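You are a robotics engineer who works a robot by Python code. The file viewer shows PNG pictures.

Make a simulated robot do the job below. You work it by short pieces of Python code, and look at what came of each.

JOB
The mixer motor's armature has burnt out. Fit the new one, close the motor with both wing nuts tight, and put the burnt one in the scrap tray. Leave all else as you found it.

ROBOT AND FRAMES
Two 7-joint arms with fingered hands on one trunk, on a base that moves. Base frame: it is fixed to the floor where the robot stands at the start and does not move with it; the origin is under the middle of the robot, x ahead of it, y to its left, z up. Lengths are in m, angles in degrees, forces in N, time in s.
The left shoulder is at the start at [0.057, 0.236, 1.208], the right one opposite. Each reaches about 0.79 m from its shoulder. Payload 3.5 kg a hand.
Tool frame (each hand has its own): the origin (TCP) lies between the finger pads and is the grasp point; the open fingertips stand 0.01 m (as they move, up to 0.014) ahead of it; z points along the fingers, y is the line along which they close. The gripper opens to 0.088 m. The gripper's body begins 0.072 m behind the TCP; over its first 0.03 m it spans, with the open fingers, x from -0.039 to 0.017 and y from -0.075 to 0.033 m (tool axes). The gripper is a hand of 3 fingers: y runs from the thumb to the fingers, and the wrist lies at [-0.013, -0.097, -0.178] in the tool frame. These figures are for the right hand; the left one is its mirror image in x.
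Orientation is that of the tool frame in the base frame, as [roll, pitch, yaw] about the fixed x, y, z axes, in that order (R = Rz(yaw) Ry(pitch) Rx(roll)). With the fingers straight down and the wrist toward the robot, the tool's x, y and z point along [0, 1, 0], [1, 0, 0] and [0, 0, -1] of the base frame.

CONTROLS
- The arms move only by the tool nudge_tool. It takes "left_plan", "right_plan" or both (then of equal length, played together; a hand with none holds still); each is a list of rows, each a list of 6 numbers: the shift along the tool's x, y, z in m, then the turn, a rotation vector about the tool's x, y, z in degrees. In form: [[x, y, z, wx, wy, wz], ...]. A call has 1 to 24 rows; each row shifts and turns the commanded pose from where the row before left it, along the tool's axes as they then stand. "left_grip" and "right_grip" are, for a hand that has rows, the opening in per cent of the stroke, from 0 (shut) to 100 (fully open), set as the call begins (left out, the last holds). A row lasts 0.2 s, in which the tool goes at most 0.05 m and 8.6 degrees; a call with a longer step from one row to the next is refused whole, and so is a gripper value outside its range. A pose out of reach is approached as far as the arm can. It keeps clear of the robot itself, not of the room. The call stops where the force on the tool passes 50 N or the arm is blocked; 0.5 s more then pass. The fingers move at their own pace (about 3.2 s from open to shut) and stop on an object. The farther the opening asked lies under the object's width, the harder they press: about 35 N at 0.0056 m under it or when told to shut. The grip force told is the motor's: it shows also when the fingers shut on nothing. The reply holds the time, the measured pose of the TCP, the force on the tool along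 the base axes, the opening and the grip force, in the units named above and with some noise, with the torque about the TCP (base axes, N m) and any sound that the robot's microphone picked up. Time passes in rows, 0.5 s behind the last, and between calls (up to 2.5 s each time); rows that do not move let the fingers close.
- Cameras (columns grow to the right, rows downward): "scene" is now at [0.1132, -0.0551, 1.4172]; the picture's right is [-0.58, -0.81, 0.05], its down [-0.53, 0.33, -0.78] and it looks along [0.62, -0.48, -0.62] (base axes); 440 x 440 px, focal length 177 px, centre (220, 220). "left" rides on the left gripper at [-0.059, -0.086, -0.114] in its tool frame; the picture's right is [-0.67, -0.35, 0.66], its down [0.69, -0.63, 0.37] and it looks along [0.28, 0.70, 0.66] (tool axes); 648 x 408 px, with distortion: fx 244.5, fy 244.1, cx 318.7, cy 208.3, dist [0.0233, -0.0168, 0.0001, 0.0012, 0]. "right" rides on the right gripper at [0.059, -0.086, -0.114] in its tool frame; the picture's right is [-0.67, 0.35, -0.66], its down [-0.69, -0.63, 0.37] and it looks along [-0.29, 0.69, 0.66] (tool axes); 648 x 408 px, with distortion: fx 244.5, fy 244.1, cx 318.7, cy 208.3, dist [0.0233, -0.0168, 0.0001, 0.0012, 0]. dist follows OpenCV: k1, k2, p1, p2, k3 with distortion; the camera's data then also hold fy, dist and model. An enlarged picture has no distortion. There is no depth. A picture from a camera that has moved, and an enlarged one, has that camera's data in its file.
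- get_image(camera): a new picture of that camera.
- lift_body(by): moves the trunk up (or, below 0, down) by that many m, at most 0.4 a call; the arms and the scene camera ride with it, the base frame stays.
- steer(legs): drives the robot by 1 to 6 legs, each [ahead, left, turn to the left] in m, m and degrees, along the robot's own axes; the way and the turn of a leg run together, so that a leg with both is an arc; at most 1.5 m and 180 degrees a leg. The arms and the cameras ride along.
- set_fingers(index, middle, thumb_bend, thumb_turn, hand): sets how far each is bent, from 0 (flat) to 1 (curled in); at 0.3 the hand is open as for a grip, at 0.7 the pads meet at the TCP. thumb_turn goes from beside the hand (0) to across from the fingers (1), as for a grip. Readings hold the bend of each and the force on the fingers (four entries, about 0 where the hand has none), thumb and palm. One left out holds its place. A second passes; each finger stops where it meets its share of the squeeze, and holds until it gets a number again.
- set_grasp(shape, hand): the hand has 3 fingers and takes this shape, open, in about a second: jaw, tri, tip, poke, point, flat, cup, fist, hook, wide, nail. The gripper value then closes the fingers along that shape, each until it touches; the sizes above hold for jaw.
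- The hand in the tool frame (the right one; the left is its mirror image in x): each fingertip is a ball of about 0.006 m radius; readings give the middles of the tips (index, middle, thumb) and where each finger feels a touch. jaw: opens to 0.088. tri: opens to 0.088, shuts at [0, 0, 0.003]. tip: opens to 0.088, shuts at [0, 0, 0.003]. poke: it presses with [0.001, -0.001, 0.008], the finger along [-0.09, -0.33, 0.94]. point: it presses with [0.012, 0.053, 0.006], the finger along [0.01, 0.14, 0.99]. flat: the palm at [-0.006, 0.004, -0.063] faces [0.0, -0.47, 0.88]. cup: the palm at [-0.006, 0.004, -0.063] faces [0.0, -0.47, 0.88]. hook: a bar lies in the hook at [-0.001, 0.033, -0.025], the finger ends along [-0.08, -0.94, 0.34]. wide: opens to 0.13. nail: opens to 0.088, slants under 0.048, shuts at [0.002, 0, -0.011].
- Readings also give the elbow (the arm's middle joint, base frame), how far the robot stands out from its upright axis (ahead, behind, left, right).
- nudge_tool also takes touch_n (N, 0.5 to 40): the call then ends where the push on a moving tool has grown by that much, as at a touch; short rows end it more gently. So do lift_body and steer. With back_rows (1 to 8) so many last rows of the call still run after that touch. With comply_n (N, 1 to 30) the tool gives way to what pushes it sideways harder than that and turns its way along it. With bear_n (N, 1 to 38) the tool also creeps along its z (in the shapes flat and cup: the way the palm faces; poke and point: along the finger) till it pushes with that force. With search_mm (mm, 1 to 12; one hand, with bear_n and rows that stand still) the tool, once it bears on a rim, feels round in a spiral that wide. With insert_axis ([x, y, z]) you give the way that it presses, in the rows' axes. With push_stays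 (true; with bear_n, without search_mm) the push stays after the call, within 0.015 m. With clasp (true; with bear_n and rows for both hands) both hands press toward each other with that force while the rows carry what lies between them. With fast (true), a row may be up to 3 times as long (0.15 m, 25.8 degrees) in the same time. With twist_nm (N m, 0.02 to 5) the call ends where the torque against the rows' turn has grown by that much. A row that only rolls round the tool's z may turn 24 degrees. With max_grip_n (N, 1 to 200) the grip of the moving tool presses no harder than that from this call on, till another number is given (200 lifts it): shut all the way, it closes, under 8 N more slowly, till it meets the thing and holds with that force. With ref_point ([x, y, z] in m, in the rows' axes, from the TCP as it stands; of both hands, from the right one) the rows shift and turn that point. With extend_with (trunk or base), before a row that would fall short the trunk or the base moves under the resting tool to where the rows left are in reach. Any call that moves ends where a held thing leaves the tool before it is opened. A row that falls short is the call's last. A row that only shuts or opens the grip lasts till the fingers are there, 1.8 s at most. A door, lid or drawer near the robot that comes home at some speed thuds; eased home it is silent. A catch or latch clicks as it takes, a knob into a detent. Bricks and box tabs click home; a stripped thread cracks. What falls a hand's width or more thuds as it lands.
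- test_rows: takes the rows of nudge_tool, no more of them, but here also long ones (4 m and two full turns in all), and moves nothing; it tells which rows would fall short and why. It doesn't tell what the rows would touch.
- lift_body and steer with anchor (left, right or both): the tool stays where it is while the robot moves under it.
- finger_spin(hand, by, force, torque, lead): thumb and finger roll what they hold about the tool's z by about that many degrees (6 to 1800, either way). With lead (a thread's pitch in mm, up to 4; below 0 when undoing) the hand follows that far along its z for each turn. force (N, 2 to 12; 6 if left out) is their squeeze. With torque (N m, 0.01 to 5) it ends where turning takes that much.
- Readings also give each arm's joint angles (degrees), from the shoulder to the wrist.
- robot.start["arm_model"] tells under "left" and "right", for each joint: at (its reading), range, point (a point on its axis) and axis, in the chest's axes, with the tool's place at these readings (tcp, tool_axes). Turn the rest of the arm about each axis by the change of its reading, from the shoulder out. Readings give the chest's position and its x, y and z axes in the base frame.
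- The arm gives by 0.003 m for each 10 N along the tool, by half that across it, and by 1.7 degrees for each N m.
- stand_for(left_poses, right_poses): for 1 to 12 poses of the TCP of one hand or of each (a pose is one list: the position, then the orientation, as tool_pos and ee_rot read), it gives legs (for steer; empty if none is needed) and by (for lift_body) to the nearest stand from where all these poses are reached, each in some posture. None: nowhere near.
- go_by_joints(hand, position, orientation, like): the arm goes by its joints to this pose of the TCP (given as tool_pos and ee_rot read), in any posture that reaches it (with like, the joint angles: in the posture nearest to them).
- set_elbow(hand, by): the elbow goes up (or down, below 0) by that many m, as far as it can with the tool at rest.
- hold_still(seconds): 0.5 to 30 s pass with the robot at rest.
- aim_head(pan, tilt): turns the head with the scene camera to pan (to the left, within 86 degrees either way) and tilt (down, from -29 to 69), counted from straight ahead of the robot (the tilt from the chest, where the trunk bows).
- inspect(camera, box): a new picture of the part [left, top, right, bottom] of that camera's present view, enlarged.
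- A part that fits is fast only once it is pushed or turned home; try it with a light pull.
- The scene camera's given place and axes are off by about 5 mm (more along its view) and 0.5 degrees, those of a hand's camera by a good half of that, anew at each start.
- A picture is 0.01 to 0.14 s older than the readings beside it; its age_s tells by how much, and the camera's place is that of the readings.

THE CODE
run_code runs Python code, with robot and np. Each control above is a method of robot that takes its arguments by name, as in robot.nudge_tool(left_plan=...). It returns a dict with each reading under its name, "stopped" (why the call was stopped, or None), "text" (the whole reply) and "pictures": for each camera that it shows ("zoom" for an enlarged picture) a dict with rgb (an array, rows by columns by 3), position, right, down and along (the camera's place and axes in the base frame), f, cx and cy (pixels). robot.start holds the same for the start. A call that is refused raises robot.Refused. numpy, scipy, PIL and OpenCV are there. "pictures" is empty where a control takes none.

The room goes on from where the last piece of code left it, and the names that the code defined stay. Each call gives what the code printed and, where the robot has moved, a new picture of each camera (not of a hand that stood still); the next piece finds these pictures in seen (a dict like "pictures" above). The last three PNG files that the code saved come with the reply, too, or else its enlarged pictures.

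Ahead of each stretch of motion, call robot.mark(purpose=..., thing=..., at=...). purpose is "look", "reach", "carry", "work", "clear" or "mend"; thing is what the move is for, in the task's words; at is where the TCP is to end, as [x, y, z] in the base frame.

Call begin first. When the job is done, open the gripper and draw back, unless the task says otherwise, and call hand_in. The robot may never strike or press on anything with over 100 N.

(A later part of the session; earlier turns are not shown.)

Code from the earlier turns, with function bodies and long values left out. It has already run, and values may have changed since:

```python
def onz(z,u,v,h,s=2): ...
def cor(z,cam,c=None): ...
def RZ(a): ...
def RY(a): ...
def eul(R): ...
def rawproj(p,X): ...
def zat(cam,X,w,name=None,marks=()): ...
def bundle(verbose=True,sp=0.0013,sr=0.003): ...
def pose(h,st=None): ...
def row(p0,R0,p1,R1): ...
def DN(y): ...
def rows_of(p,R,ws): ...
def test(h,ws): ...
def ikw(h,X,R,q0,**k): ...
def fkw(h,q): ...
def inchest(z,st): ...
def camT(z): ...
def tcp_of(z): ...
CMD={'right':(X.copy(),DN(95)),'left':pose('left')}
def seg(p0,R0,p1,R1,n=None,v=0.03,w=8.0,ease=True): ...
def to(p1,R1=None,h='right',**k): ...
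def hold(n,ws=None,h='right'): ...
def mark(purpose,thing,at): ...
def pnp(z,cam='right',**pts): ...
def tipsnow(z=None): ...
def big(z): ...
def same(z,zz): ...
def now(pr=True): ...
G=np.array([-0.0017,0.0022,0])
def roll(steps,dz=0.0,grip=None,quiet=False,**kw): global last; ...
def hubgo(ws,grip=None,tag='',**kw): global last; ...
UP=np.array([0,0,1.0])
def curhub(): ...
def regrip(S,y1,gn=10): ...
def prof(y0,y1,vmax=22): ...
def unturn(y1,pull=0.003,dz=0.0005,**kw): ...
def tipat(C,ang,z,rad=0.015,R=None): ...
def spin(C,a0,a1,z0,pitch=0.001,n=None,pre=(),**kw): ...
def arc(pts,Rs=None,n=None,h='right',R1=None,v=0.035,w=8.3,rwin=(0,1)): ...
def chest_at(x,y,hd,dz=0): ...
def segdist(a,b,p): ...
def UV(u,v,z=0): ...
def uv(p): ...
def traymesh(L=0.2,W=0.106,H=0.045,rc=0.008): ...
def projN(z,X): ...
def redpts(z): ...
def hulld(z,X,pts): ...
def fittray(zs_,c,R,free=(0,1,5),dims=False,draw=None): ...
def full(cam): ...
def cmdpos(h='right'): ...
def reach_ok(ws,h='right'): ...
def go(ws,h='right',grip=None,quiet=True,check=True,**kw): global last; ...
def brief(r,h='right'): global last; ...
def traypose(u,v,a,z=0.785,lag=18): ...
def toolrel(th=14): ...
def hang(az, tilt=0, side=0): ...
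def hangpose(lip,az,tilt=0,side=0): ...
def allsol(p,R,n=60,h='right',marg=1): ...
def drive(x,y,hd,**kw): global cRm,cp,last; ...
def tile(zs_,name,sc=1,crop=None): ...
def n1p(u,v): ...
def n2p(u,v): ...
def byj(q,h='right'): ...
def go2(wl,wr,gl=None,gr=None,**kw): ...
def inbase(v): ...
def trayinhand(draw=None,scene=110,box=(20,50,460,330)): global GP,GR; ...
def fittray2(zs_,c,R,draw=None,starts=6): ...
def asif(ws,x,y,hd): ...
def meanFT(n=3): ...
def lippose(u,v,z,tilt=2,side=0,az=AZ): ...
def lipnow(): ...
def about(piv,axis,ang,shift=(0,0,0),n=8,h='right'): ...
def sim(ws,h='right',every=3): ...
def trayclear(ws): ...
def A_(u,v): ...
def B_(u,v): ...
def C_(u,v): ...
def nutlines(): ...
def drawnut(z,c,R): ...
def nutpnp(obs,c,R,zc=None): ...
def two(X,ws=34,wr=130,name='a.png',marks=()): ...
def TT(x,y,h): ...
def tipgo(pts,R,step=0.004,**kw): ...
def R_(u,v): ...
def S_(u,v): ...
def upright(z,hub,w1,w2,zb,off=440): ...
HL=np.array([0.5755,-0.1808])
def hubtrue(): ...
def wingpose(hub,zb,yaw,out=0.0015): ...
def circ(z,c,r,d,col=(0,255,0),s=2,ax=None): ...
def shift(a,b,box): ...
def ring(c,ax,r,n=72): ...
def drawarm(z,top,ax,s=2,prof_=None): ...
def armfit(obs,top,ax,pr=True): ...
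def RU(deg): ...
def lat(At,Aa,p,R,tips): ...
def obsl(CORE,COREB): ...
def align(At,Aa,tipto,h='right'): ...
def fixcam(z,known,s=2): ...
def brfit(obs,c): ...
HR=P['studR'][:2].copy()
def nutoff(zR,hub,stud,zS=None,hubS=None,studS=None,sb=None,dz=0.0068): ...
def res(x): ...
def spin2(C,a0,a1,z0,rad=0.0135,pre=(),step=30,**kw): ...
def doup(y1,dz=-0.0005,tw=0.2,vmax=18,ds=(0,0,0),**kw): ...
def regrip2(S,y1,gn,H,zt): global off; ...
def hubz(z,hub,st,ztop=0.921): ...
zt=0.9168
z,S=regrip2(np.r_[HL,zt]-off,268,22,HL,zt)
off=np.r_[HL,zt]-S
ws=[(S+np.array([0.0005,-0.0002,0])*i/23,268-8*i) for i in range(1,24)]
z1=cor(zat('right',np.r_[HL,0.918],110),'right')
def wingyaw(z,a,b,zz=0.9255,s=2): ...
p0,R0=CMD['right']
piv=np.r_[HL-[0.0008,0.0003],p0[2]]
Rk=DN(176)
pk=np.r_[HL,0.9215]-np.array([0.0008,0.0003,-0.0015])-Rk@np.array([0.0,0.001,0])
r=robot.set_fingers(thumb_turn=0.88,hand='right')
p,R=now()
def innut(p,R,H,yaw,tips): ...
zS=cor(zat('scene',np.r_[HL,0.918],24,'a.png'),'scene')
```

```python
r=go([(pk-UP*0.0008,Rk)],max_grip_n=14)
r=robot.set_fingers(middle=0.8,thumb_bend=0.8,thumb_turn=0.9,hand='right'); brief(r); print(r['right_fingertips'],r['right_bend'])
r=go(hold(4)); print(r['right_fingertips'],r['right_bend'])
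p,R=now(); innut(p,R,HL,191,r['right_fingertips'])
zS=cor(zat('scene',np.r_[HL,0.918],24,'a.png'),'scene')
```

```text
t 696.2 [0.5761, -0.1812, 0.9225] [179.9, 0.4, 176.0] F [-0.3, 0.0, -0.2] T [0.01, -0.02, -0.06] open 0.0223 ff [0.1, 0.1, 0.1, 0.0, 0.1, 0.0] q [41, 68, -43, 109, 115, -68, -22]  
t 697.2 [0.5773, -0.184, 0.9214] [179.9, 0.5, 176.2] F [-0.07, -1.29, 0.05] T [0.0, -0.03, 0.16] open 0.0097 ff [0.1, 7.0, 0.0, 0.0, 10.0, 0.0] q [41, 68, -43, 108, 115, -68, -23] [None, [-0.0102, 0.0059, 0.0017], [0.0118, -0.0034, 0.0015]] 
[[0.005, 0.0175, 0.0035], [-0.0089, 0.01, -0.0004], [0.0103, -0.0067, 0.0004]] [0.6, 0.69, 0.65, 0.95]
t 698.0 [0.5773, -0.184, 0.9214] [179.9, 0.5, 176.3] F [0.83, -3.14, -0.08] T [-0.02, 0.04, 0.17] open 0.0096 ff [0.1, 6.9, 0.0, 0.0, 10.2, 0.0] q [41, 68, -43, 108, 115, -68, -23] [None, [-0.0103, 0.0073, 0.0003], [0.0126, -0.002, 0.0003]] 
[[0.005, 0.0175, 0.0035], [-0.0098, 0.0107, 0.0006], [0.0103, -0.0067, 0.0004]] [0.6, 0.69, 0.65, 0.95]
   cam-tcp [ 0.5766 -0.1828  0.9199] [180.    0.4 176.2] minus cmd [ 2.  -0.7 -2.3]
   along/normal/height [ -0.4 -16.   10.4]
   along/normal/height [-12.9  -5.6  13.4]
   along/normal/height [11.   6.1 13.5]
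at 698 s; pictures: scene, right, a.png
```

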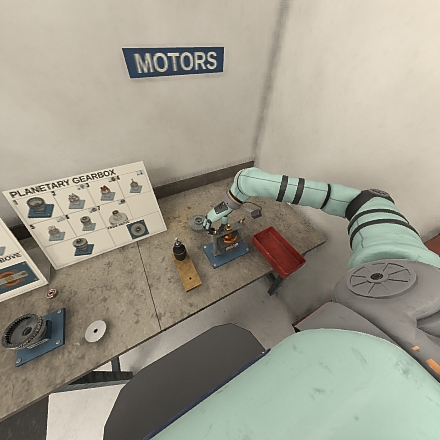

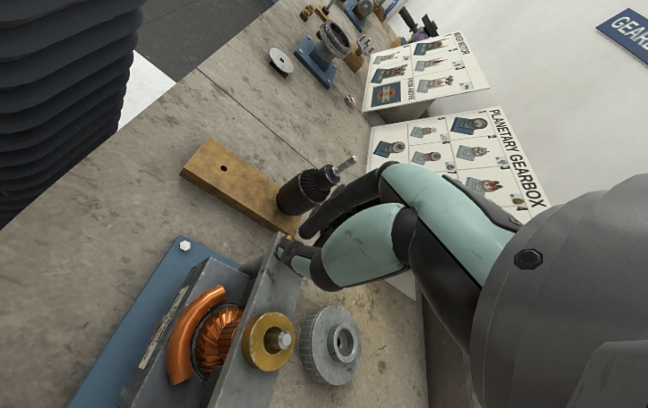

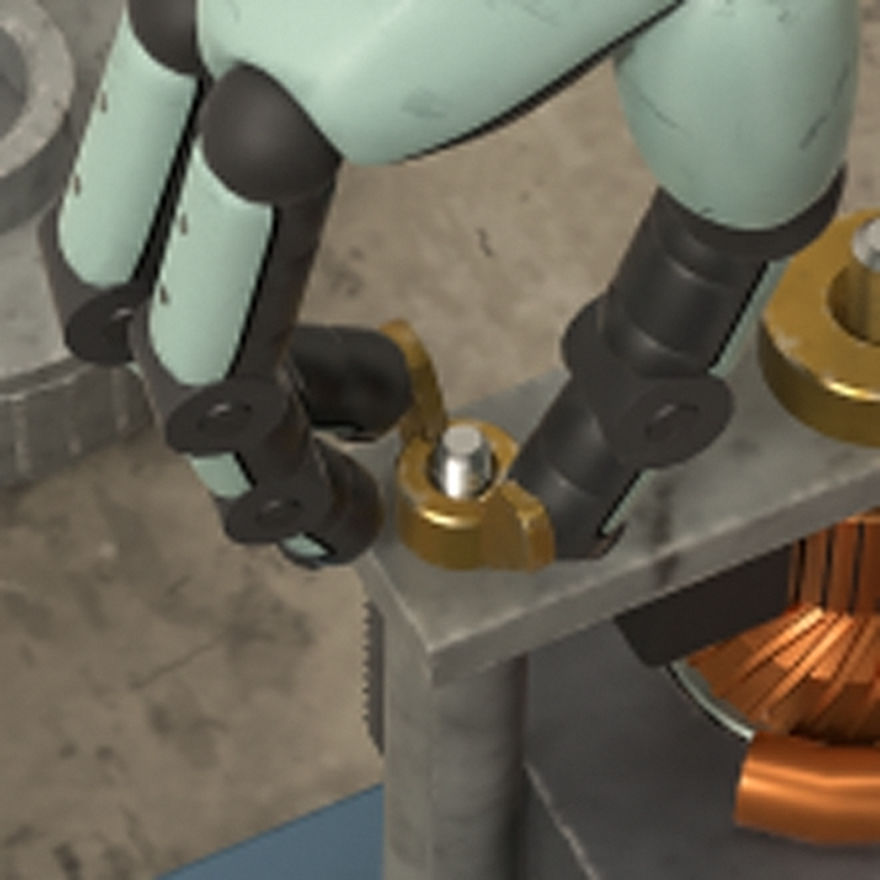

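```python
print(wingyaw(zS,(397,332),(535,522)))
r=go(hold(1),max_grip_n=30)
r=robot.set_fingers(middle=0.85,thumb_bend=0.85,hand='right'); brief(r)
r=go(hold(3)); print(r['right_fingertips'],r['right_bend'])
p,R=now(); innut(p,R,HL,191,r['right_fingertips'])
zS=cor(zat('scene',np.r_[HL,0.918],24,'a.png'),'scene')
```

```text
(11.6, 28.9)
t 698.7 [0.5785, -0.183, 0.922] [179.9, 0.5, 176.3] F [2.28, -3.39, -0.09] T [-0.05, -0.03, 0.24] open 0.0109 ff [0.0, 6.9, 0.1, 0.0, 11.8, 0.0] q [41, 68, -43, 108, 115, -68, -23] [None, [-0.0094, 0.0064, -0.0002], [0.0153, -0.0019, 0.0006]] 
t 699.7 [0.5771, -0.1851, 0.9203] [-179.9, 0.4, 176.4] F [1.03, -4.9, 0.12] T [0.01, -0.04, 0.33] open 0.0059 ff [0.0, 13.5, 0.1, 0.0, 20.7, 0.0] q [41, 68, -43, 108, 115, -68, -23] [None, [-0.0067, 0.0063, 0.0001], [0.0132, 0.0021, -0.0012]] 
t 700.4 [0.5771, -0.1852, 0.9203] [-179.9, 0.4, 176.4] F [1.85, -6.61, 0.36] T [0.01, -0.06, 0.36] open 0.0058 ff [0.0, 13.7, 0.0, 0.1, 20.7, 0.1] q [41, 68, -43, 108, 115, -68, -23] [None, [-0.0077, 0.0063, -0.0009], [0.0133, 0.0011, -0.0007]] 
[[0.005, 0.0175, 0.0035], [-0.0074, 0.0088, -0.0015], [0.0126, -0.0011, -0.0004]] [0.6, 0.71, 0.69, 0.94]
   cam-tcp [ 0.5776 -0.1843  0.9177] [-179.8    0.5  176.4] minus cmd [ 3.  -2.2 -4.5]
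   along/normal/height [ -1.1 -14.4   8.2]
   along/normal/height [-10.8  -2.8  13.3]
   along/normal/height [11.   1.7 12. ]
at 700 s; pictures: scene, right, a.png
```

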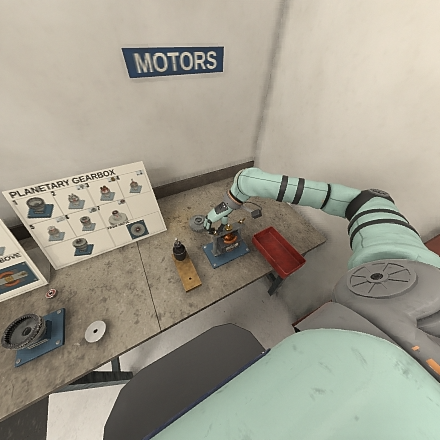

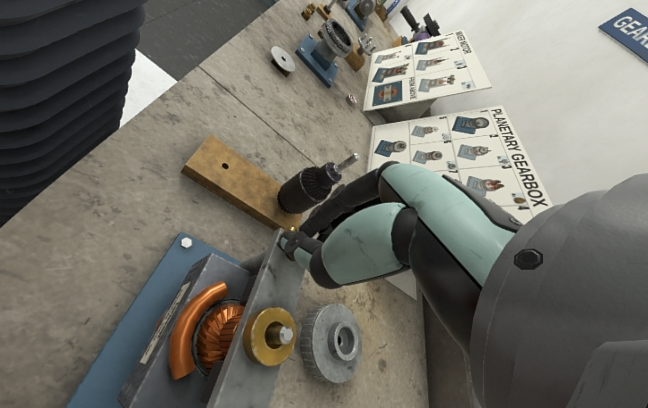

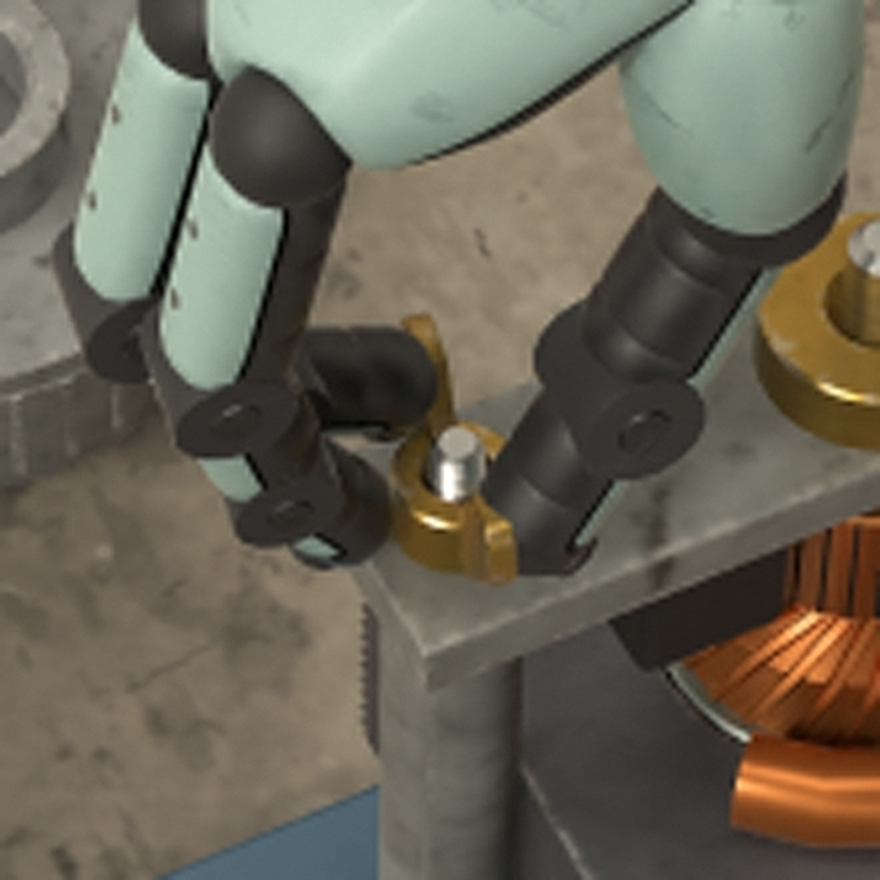

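```python
print(wingyaw(zS,(419,325),(497,533)))
p0,R0=CMD['right']; piv=np.r_[HL-[0.0008,0.0003],p0[2]]
r=go(about(piv,UP,-24,n=12,shift=(0,0,0.001)),twist_nm=0.22,max_grip_n=45); print(r['right_fingertips'],r['right_bend'])
p,R=now(); innut(p,R,HL,175,r['right_fingertips'])
zS=cor(zat('scene',np.r_[HL,0.918],24,'a.png'),'scene')
```

```text
(178.2, 28.6)
t 704.3 [0.576, -0.1854, 0.9206] [-179.6, 0.4, 152.9] F [0.2, -8.0, 0.6] T [0.02, -0.05, 0.54] open 0.0084 ff [0.0, 15.8, 0.0, 0.0, 23.6, 0.0] q [39, 72, -44, 118, 92, -58, 10] [None, [-0.009, 0.0074, 0.0015], [0.0163, -0.0003, -0.0006]] 
[[0.005, 0.0175, 0.0035], [-0.006, 0.0101, -0.0008], [0.0157, -0.0025, -0.0006]] [0.6, 0.7, 0.69, 0.97]
   cam-tcp [ 0.5772 -0.1838  0.9192] [-179.6    0.1  152.9] minus cmd [ 3.  -1.9 -4. ]
   along/normal/height [ -3.9 -15.2   9.5]
   along/normal/height [-11.4  -4.2  13.9]
   along/normal/height [13.5 -0.7 13.7]
at 704 s; pictures: scene, right, a.png
```

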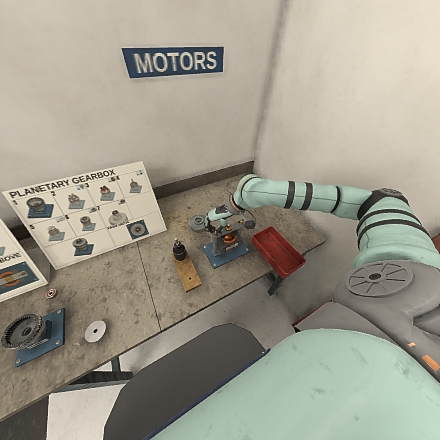

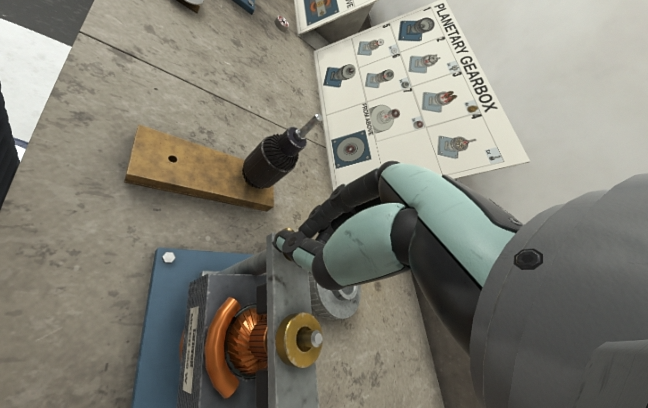

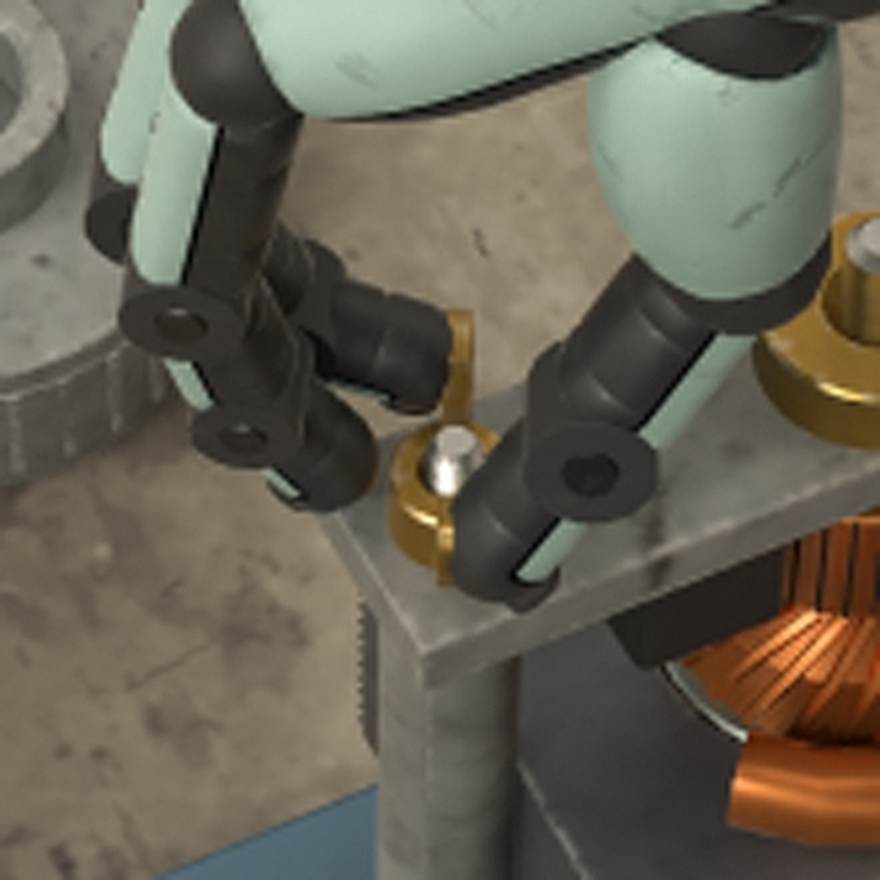

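```python
print(wingyaw(zS,(460,322),(444,537)))
p0,R0=CMD['right']
mark('clear','second wing nut',p0+UP*0.03)
r=go([(p0,R0)]*3+[(p0+UP*0.008,R0),(p0+UP*0.024,R0)],grip=26,max_grip_n=12)
off=np.array([0.0008,0.0003,-0.001]); zb=0.9102
S=np.r_[HR,zb+0.0105]-off; top=S+UP*0.03
mark('reach','first wing nut',S-DN(280)@G)
r=go(arc([p0+UP*0.034,top-DN(180)@G],R1=DN(180)))
zS=cor(zat('scene',np.r_[HL,0.918],24,'a.png'),'scene')
print(r['right_elbow'])
r=robot.set_elbow(hand='right',by=float(0.98-r['right_elbow'][2])); brief(r); print(r['right_elbow'],hubtrue(),curhub())
r=hubgo([(top,y) for y in prof(180,280)]+[(top-UP*0.004,280)],tag='wind'); print(r['right_joint angles'],hubtrue(),curhub())
z=cor(zat('right',np.r_[HR,0.918],110),'right'); tile([z],'b.png')
```

```text
(158.1, 28.5)
t 705.7 [0.5771, -0.1812, 0.9474] [179.9, 0.2, 152.0] F [0.6, 0.2, -0.8] T [0.05, 0.01, 0.01] open 0.0215 ff [0.1, 0.0, 0.0, 0.0, 0.1, 0.0] q [41, 74, -43, 120, 94, -59, 13]  
t 707.2 [0.5909, -0.2878, 0.9529] [179.8, 0.1, 179.8] F [0.1, -0.2, 0.4] T [0.02, 0.0, 0.0] open 0.0237 ff [0.0, 0.1, 0.0, 0.0, 0.0, 0.0] q [36, 79, -35, 99, 137, -78, -42]  
[0.3505, -0.5202, 1.1586]
t 708.8 [0.5911, -0.2859, 0.9521] [-180.0, 0.3, 179.8] F [-0.6, -0.3, -0.3] T [-0.03, 0.0, -0.01] open 0.0237 ff [0.1, 0.0, 0.0, 0.0, 0.0, 0.1] q [27, 34, 15, 99, 135, -150, 1]  
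[0.3574, -0.4053, 0.9804] [ 0.5934 -0.2842  0.9513] (array([ 0.5905, -0.2834,  0.9517]), 180.0)
wind t 710.7 hub [ 0.5925 -0.2829  0.9481] yaw 280.0 F [-0.3, -0.4, -0.6] Tz 0.01 open 0.0237 ff [0.0, 0.0, 0.0, 0.1, 0.1, 0.0] 
[75.0, 62.3, -77.9, 81.2, 162.1, -136.7, -95.0] [ 0.5925 -0.2832  0.9463] (array([ 0.5905, -0.2834,  0.9477]), 280.0)
at 711 s; pictures: scene, right, a.png, b.png
```

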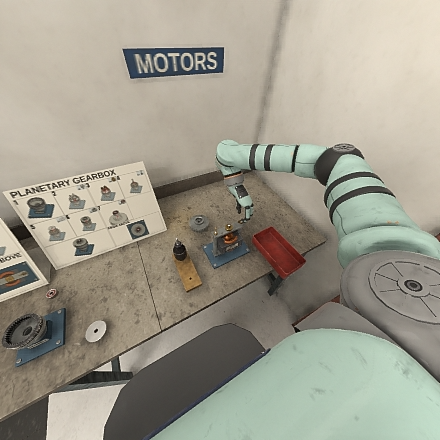

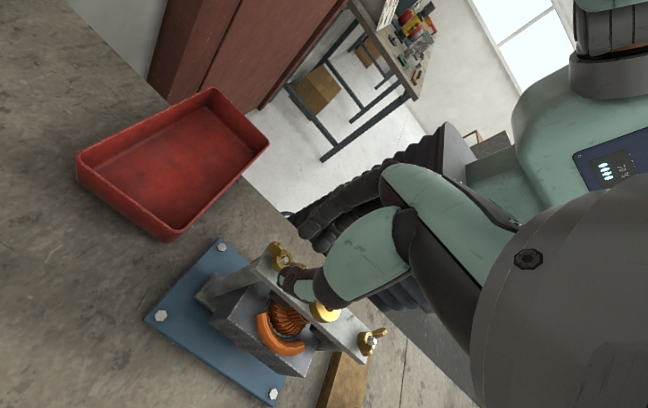

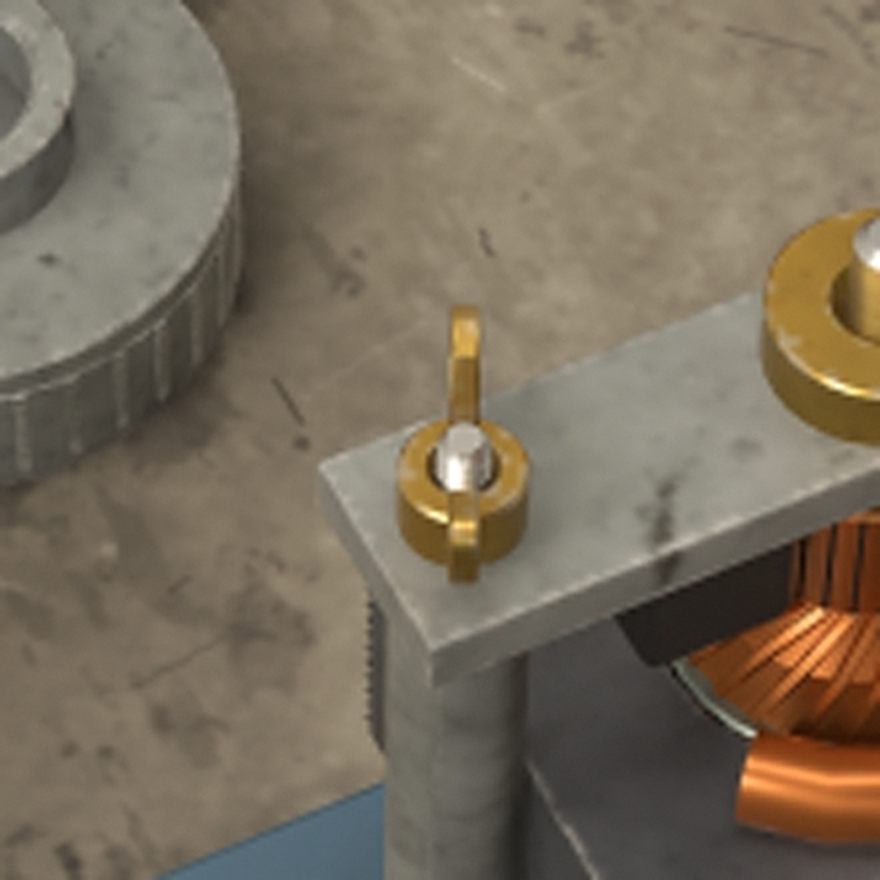

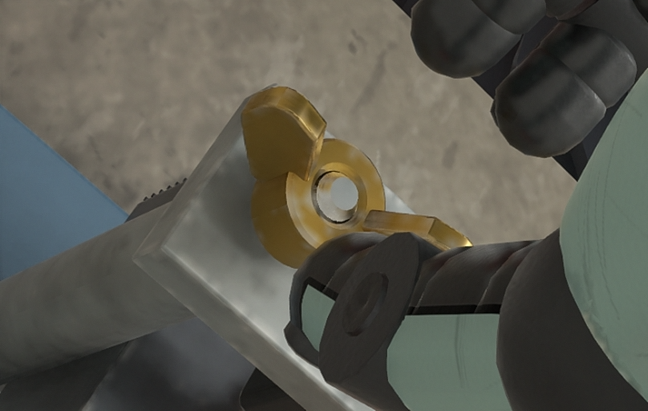

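```python
off=np.array([0.0018,0.0003,-0.0012]); S=np.r_[HR,zb+0.0105]-off
S0,y0=curhub()
r=hubgo([(S0+(S-S0)*t,280-6*t) for t in (0.2,0.5,0.78,0.94,1)],tag='down'); print(hubtrue())
assert not r['stopped'] and max(r['right_finger forces'])<4
r=hubgo([(S,274)]*2,grip=0,max_grip_n=12,tag='shut'); print(r['right_touch'])
mark('work','first wing nut',np.r_[HR,0.917])
r=doup(80,dz=-0.0009,tw=0.15); zb-=0.0004
ims=[zat('right',np.r_[HR,0.918],110)]
if not r['stopped']:
    zt=zb+0.0105; z,S=regrip2(np.r_[HR,zt]-off,270,12,HR,zt); ims.append(z); off=np.r_[HR,zt]-S
    r=doup(80,tw=0.15); zb-=0.0005; ims.append(zat('right',np.r_[HR,0.918],110))
tile(ims,'a.png',crop=400)
```

```text
down t 711.9 hub [ 0.5915 -0.284   0.9231] yaw 274.2 F [0.0, 0.7, -0.8] Tz -0.01 open 0.0237 ff [0.0, 0.0, 0.1, 0.0, 0.1, 0.0] 
[ 0.5922 -0.2844  0.9221]
shut t 713.5 hub [ 0.5908 -0.2841  0.9217] yaw 274.2 F [-1.77, -0.26, 0.28] Tz 0.03 open 0.0044 ff [6.9, 6.4, 0.0, 0.1, 10.2, 0.1] 
[[0.0032, 0.0059, 0.0044], [-0.008, 0.0065, 0.0041], [-0.0004, -0.0036, 0.0012]]
turn t 716.4 hub [ 0.5926 -0.2819  0.922 ] yaw 80.1 F [-0.3, 6.9, 0.1] Tz 0.03 open 0.0034 ff [6.8, 7.0, 0.0, 0.0, 11.7, 0.0] 
     [[0.0058, 0.0042, 0.002], [-0.0083, 0.0102, 0.0039], [-0.0002, -0.0085, 0.0017]] true [ 0.5929 -0.2812  0.9199] q [ 56.  85. -72. 130.  58. -80. 117.]
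back t 720.4 hub [ 0.5926 -0.2833  0.9215] yaw 269.8 F [-0.1, -0.6, -0.7] Tz 0.02 open 0.0217 ff [0.0, 0.0, 0.0, 0.1, 0.0, 0.0] 
   err [ 2.1 -0.2 -0.4]
shut t 721.4 hub [ 0.5894 -0.2845  0.9216] yaw 269.8 F [-2.1, -1.9, 1.0] Tz 0.02 open 0.0058 ff [3.1, 2.3, 0.1, 0.0, 3.4, 0.1] 
    [[0.0038, 0.0069, 0.0038], [-0.0085, 0.0059, 0.0041], [-0.0007, -0.0049, 0.0036]]
turn t 724.5 hub [ 0.5912 -0.2827  0.9216] yaw 79.9 F [3.3, 4.4, 0.0] Tz 0.04 open 0.005 ff [8.3, 7.4, 0.0, 0.0, 8.9, 0.1] 
     [[0.0052, 0.0072, 0.0027], [-0.0101, 0.0105, 0.0041], [0.002, -0.0069, 0.0021]] true [ 0.5937 -0.281   0.9198] q [ 54.  85. -70. 130.  58. -80. 116.]
at 725 s; pictures: scene, right, a.png
```

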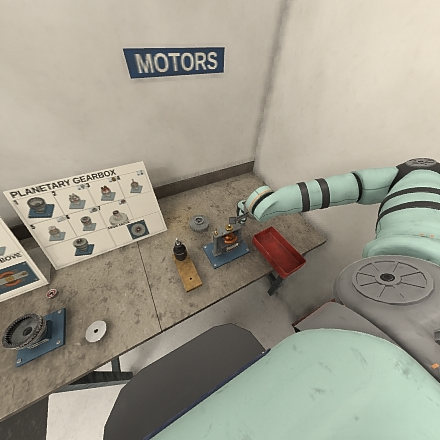

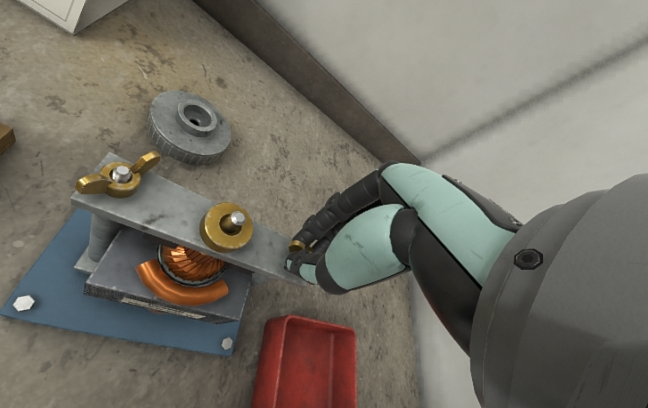

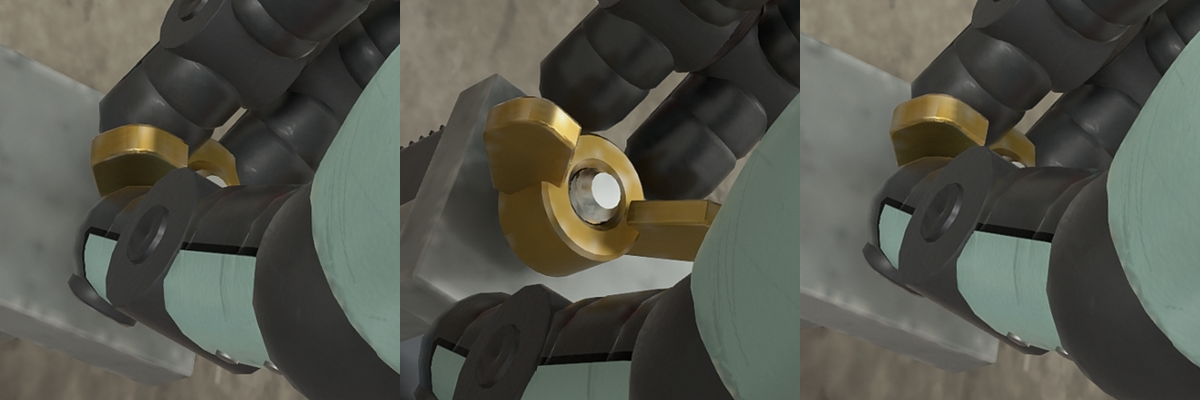

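```python
ims=[]; off=np.array([0.0024,0.0001,-0.0014])
for i in range(6):
    zt=zb+0.0105; z,S=regrip2(np.r_[HR,zt]-off,272,12,HR,zt); ims.append(z); off=(off+np.r_[HR,zt]-S)/2
    r=doup(80,tw=0.15,ds=(0.0006,0.0011,0),dz=-0.0004,vmax=18 if i<5 else 14); zb-=0.0005
    if r['stopped'] or r['right_joint angles'][1]>93 or r['right_opening']>0.010 or abs(r['right_force'][2])>7: break
tile(ims,'a.png',crop=260)
zS=cor(zat('scene',np.r_[HR,0.918],24,'b.png'),'scene')
```

```text
back t 728.5 hub [ 0.5912 -0.2824  0.9222] yaw 271.8 F [-0.2, 0.6, 0.1] Tz 0.01 open 0.0236 ff [0.0, 0.0, 0.1, 0.0, 0.0, 0.1] 
   err [0.7 0.1 0.7]
shut t 730.3 hub [ 0.5911 -0.2824  0.9206] yaw 271.8 F [-0.5, -0.32, 0.31] Tz 0.03 open 0.0087 ff [6.3, 4.1, 0.0, 0.1, 9.0, 0.0] 
    [[0.002, 0.0098, 0.0036], [-0.0074, 0.0072, 0.0033], [-0.0002, -0.004, 0.0021]]
turn t 733.3 hub [ 0.5907 -0.2828  0.9205] yaw 80.1 F [-4.1, -2.6, -0.7] Tz 0.03 open 0.0056 ff [6.2, 5.4, 0.0, 0.1, 12.3, 0.1] 
     [[0.0043, 0.0093, 0.0035], [-0.0092, 0.0094, 0.0029], [-0.0013, -0.0081, 0.0034]] true [ 0.5908 -0.2826  0.9207] q [ 50.  84. -65. 130.  59. -82. 115.]
back t 737.2 hub [ 0.5901 -0.284   0.9201] yaw 271.9 F [-0.5, -0.1, -0.9] Tz -0.01 open 0.0217 ff [0.0, 0.0, 0.1, 0.1, 0.1, 0.1] 
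   err [-0.4 -1.  -0.1]
shut t 738.6 hub [ 0.5897 -0.2819  0.9211] yaw 271.9 F [-1.3, -1.5, -0.2] Tz 0.02 open 0.005 ff [6.9, 4.3, 0.1, 0.1, 7.5, 0.0] 
    [[0.0036, 0.0083, 0.004], [-0.0053, 0.0071, 0.0036], [0.0, -0.0037, 0.0029]]
turn t 741.9 hub [ 0.5909 -0.284   0.9202] yaw 80.0 F [-2.0, -4.8, -0.5] Tz -0.02 open 0.004 ff [6.8, 6.9, 0.1, 0.0, 12.0, 0.1] 
     [[0.0052, 0.0079, 0.0026], [-0.0099, 0.0086, 0.0047], [-0.0011, -0.0091, 0.0032]] true [ 0.5922 -0.2838  0.9191] q [ 47.  83. -61. 130.  59. -83. 114.]
back t 745.9 hub [ 0.5902 -0.2837  0.9211] yaw 272.1 F [0.1, -0.7, -0.4] Tz -0.03 open 0.0233 ff [0.0, 0.0, 0.0, 0.0, 0.1, 0.0] 
   err [0.1 0.1 1.2]
shut t 746.9 hub [ 0.5919 -0.2822  0.9204] yaw 272.0 F [-0.4, 0.3, 0.0] Tz 0.0 open 0.0087 ff [0.3, 0.7, 0.0, 0.1, 0.9, 0.1] 
    [None, [-0.0048, 0.0075, 0.0028], [-0.0012, -0.0037, 0.0025]]
turn t 750.0 hub [ 0.5909 -0.2827  0.9192] yaw 80.1 F [-1.5, -2.3, -3.5] Tz 0.01 open 0.0077 ff [7.7, 7.0, 0.0, 0.1, 10.9, 0.1] 
     [[0.0051, 0.0099, 0.0033], [-0.0094, 0.009, 0.0024], [-0.0016, -0.0095, 0.0019]] true [ 0.5921 -0.2833  0.9198] q [ 43.  82. -56. 129.  60. -84. 112.]
back t 753.9 hub [ 0.5906 -0.282   0.9219] yaw 271.8 F [-0.6, 0.2, 0.2] Tz 0.01 open 0.0231 ff [0.1, 0.0, 0.0, 0.0, 0.0, 0.1] 
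   err [-0.3  0.8  1.9]
shut t 754.7 hub [ 0.5905 -0.2836  0.9207] yaw 271.8 F [-2.0, 0.2, 0.3] Tz 0.0 open 0.0105 ff [0.9, 1.0, 0.0, 0.0, 0.0, 0.0] 
    [[0.002, 0.0075, 0.0035], [-0.0056, 0.0071, 0.004], None]
turn t 758.0 hub [ 0.5913 -0.2846  0.9194] yaw 80.0 F [-0.4, -1.6, 0.2] Tz 0.03 open 0.0071 ff [5.8, 5.2, 0.0, 0.0, 9.4, 0.1] 
     [[0.0061, 0.0077, 0.0025], [-0.0093, 0.0075, 0.0031], [0.0, -0.0106, 0.002]] true [ 0.5922 -0.2828  0.9193] q [ 46.  83. -60. 129.  60. -84. 113.]
back t 762.0 hub [ 0.5912 -0.2848  0.9208] yaw 272.3 F [0.2, -0.9, -0.1] Tz 0.01 open 0.022 ff [0.0, 0.0, 0.0, 0.0, 0.0, 0.1] 
   err [ 0.2 -1.9  1.5]
shut t 762.9 hub [ 0.5901 -0.2826  0.9184] yaw 272.3 F [-0.1, -0.3, 0.4] Tz 0.02 open 0.0039 ff [0.2, 2.0, 0.0, 0.1, 1.7, 0.0] 
    [None, [-0.0059, 0.0071, 0.0048], [-0.0006, -0.0042, 0.0025]]
turn t 766.2 hub [ 0.5897 -0.2832  0.9186] yaw 80.2 F [-2.3, -6.1, -0.1] Tz -0.01 open 0.0056 ff [5.6, 6.5, 0.0, 0.0, 11.4, 0.1] 
     [[0.005, 0.0099, 0.0032], [-0.0104, 0.0098, 0.0044], [-0.0006, -0.0079, 0.0019]] true [ 0.591  -0.2819  0.9164] q [ 46.  82. -60. 129.  59. -83. 114.]
back t 770.1 hub [ 0.5912 -0.2825  0.9216] yaw 272.2 F [-0.4, -0.1, 1.1] Tz -0.04 open 0.0221 ff [0.0, 0.0, 0.0, 0.0, 0.0, 0.0] 
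   err [-0.   0.7  2.5]
shut t 771.0 hub [ 0.5913 -0.2829  0.919 ] yaw 272.2 F [-1.3, -0.3, 1.2] Tz -0.03 open 0.0062 ff [0.9, 2.0, 0.0, 0.0, 1.2, 0.0] 
    [[0.0026, 0.0081, 0.0042], [-0.0053, 0.0086, 0.0061], [-0.0002, -0.0042, 0.0027]]
turn t 774.4 hub [ 0.5909 -0.2837  0.9171] yaw 80.5 F [-2.3, -4.9, 0.1] Tz 0.08 open 0.0069 ff [9.3, 6.9, 0.0, 0.0, 12.9, 0.0] 
     [[0.0043, 0.0095, 0.0032], [-0.0091, 0.0093, 0.0027], [-0.0022, -0.0088, 0.0017]] true [ 0.5921 -0.2822  0.9171] q [ 41.  81. -54. 129.  60. -85. 112.]
at 774 s; pictures: scene, right, a.png, b.png
```

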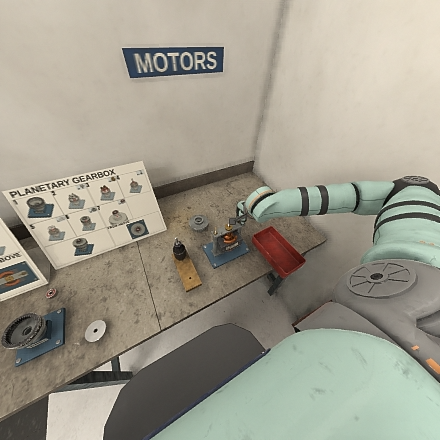

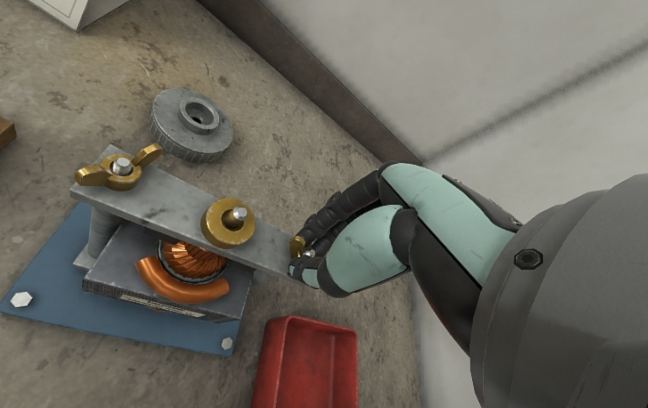

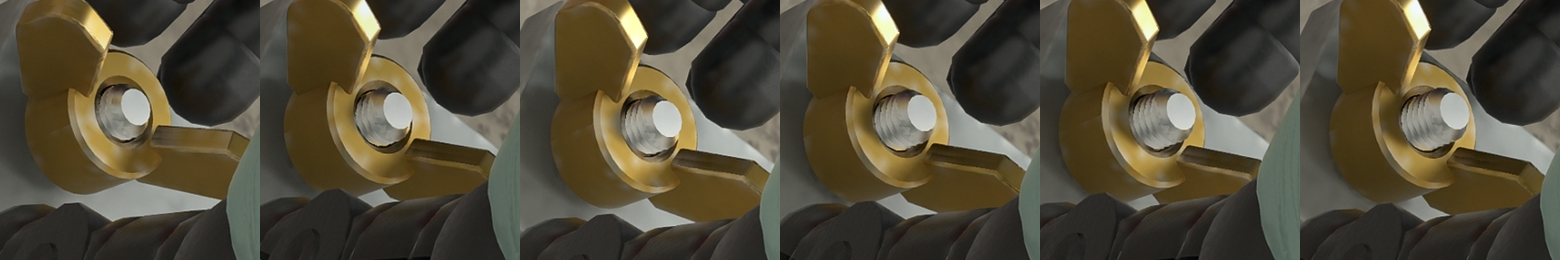

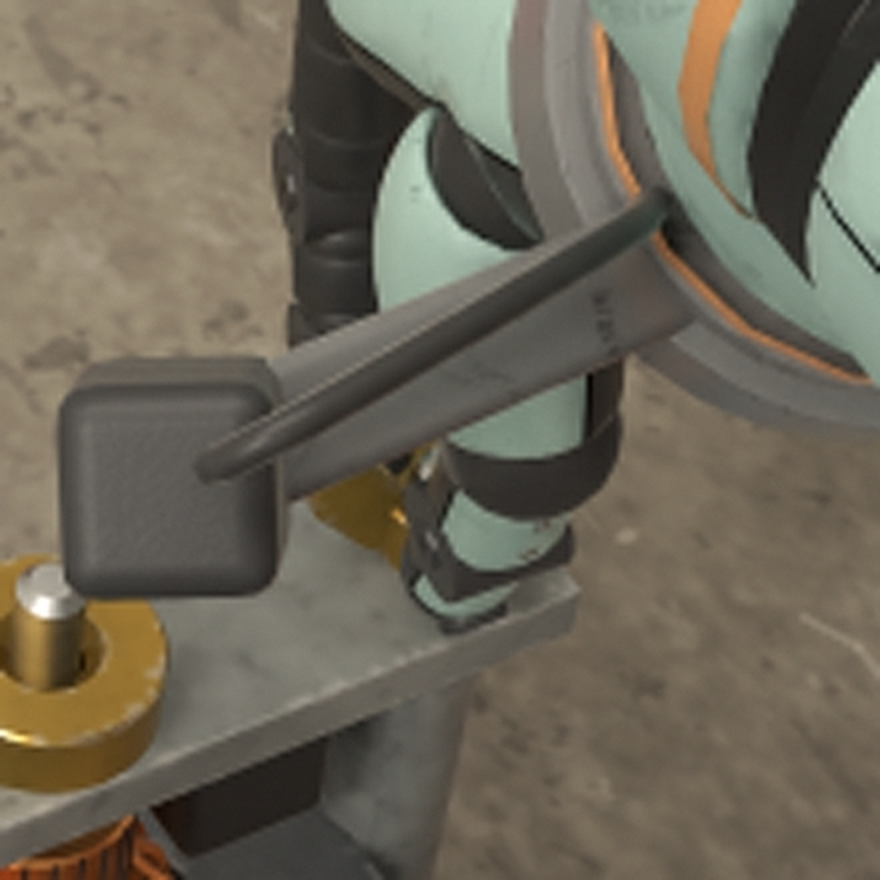

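```python
S0,y0=curhub(); y1=256
Rk=DN(y1); pk=np.r_[HR,0.9215]-np.array([0.002,0.0003,0.0])-Rk@np.array([0.0,0.001,0]); S=pk+Rk@G; top=S+UP*0.024; ys=prof(y0,y1)
ws=[(S0+UP*0.001,y0),(S0+UP*0.002,y0),(S0+UP*0.010,y0),(top-UP*0.003,y0)]+[(top,y) for y in ys[:-1]]+[(top-UP*0.003,y1),(S+UP*0.012,y1),(S+UP*0.004,y1),(S,y1)]
r=hubgo(ws,grip=26,max_grip_n=35,tag='back')
p,R=now(); print(p-np.r_[HR,0.9215],pose('right')[0]-np.r_[HR,0.9215])
z=cor(zat('right',np.r_[HR,0.918],110),'right'); zS=cor(zat('scene',np.r_[HR,0.918],24),'scene'); tile([zS,z],'a.png')
```

```text
back t 778.2 hub [ 0.5918 -0.2827  0.9223] yaw 256.3 F [0.6, 0.3, 0.3] Tz 0.01 open 0.0229 ff [0.0, 0.0, 0.0, 0.1, 0.0, 0.0] 
   cam-tcp [ 0.5937 -0.285   0.9223] [-179.7    0.1 -103.9] minus cmd [ 3.5 -1.4  0.8]
[ 0.0024 -0.0019  0.0008] [ 0.0022 -0.0018  0.0008]
at 778 s; pictures: scene, right, a.png
```

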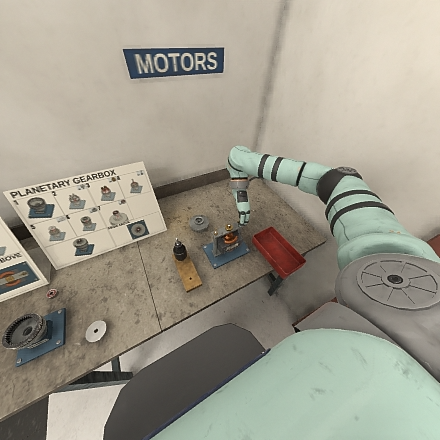

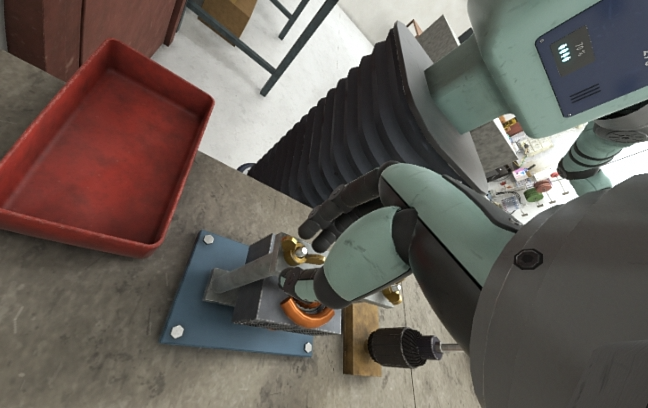

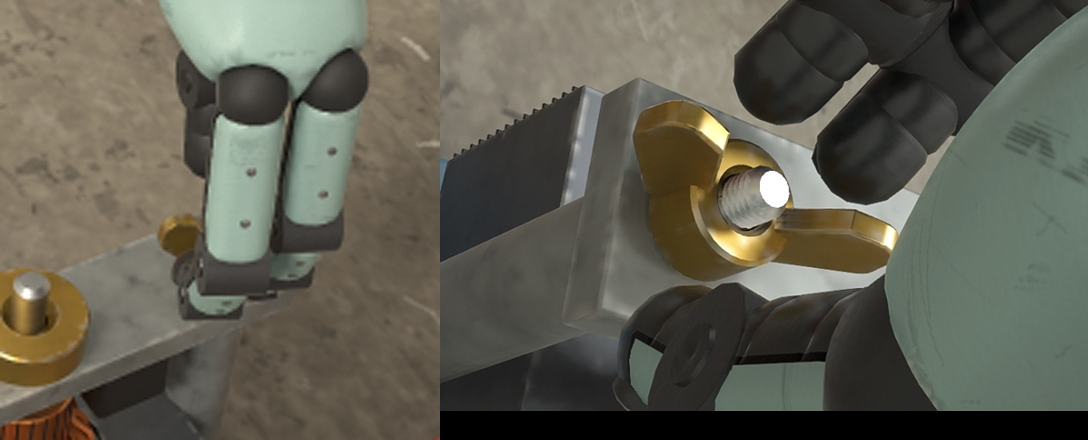

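```python
hubz(z,(748-440,199),(773-440,188),0.9207)
pk=pk+np.array([-0.0012,0.0013,-0.0006]); r=go([(pk,Rk)])
r=robot.set_fingers(thumb_turn=0.9,hand='right'); brief(r); print(r['right_fingertips'])
r=robot.set_fingers(middle=0.70,thumb_bend=0.69,hand='right'); brief(r); print(r['right_fingertips'],r['right_bend'])
p,R=now(); piv=np.r_[HR,pk[2]]+np.r_[(pk-p)[:2],0]*0.7
z0=zat('right',np.r_[HR,0.918],110)
r=go(about(piv,UP,-88,n=22),twist_nm=0.25); print(r['right_fingertips'],r['right_bend'])
p,R=now(); innut(p,R,HR,eul(R)[2]+5,r['right_fingertips'])
z1=zat('right',np.r_[HR,0.918],110); tile([z0,z1],'b.png')
zS=cor(zat('scene',np.r_[HR,0.918],24,'a.png'),'scene')
```

```text
hub top z 0.9162  side 0.1 mm
t 778.7 [0.5911, -0.2824, 0.9235] [-179.8, 0.2, -103.7] F [0.6, -0.3, -1.3] T [-0.02, 0.03, -0.01] open 0.0229 ff [0.1, 0.0, 0.0, 0.0, 0.1, 0.0] q [61, 62, -60, 79, 158, -132, -79]  
t 779.6 [0.5912, -0.2824, 0.9235] [-179.8, 0.2, -103.7] F [0.18, 0.04, -0.34] T [-0.01, -0.01, 0.02] open 0.0218 ff [0.1, 0.1, 0.1, 0.0, 0.1, 0.1] q [61, 62, -60, 79, 158, -132, -79]  
[[0.0049, 0.0167, 0.0031], [-0.0092, 0.0171, 0.0034], [0.0112, -0.0191, 0.0025]]
t 780.9 [0.5901, -0.282, 0.9237] [-179.8, 0.2, -103.7] F [-2.0, 0.63, -0.73] T [0.0, 0.01, 0.0] open 0.0118 ff [0.0, 5.1, 0.0, 0.0, 0.1, 0.0] q [61, 62, -60, 79, 158, -132, -79] [None, [-0.009, -0.0001, 0.0036], None] 
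[[0.0049, 0.0167, 0.0031], [-0.0087, 0.0036, 0.003], [0.0109, -0.0084, 0.0027]] [0.6, 0.71, 0.69, 0.94]
   cam-tcp [ 0.5897 -0.2825  0.9217] [-179.7    0.  -103.7] minus cmd [ 0.7 -0.2  0.8]
t 787.5 [0.5916, -0.2798, 0.9233] [-179.9, -0.2, 173.4] F [-0.5, 0.9, 0.3] T [0.01, -0.01, 0.27] open 0.0167 ff [0.0, 10.2, 0.1, 0.1, 9.0, 0.1] q [41, 82, -49, 101, 133, -63, -44] [None, [-0.0118, 0.0037, 0.0024], [0.0119, -0.0097, 0.0026]] ['stopped in row 22 (right hand): the torque grew by the amount asked; the commanded pose is now the measured one']
[[0.0049, 0.0167, 0.0031], [-0.0105, 0.0065, 0.003], [0.01, -0.0143, 0.003]] [0.6, 0.69, 0.66, 0.95]
   cam-tcp [ 0.5918 -0.2801  0.9217] [-179.8   -0.1  173.3] minus cmd [ 0.2 -0.3 -1.6]
   along/normal/height [  3.  -20.   12.5]
   along/normal/height [-11.5  -8.5  12.6]
   along/normal/height [10.8 10.4 12.8]
at 788 s; pictures: scene, right, b.png, a.png
```

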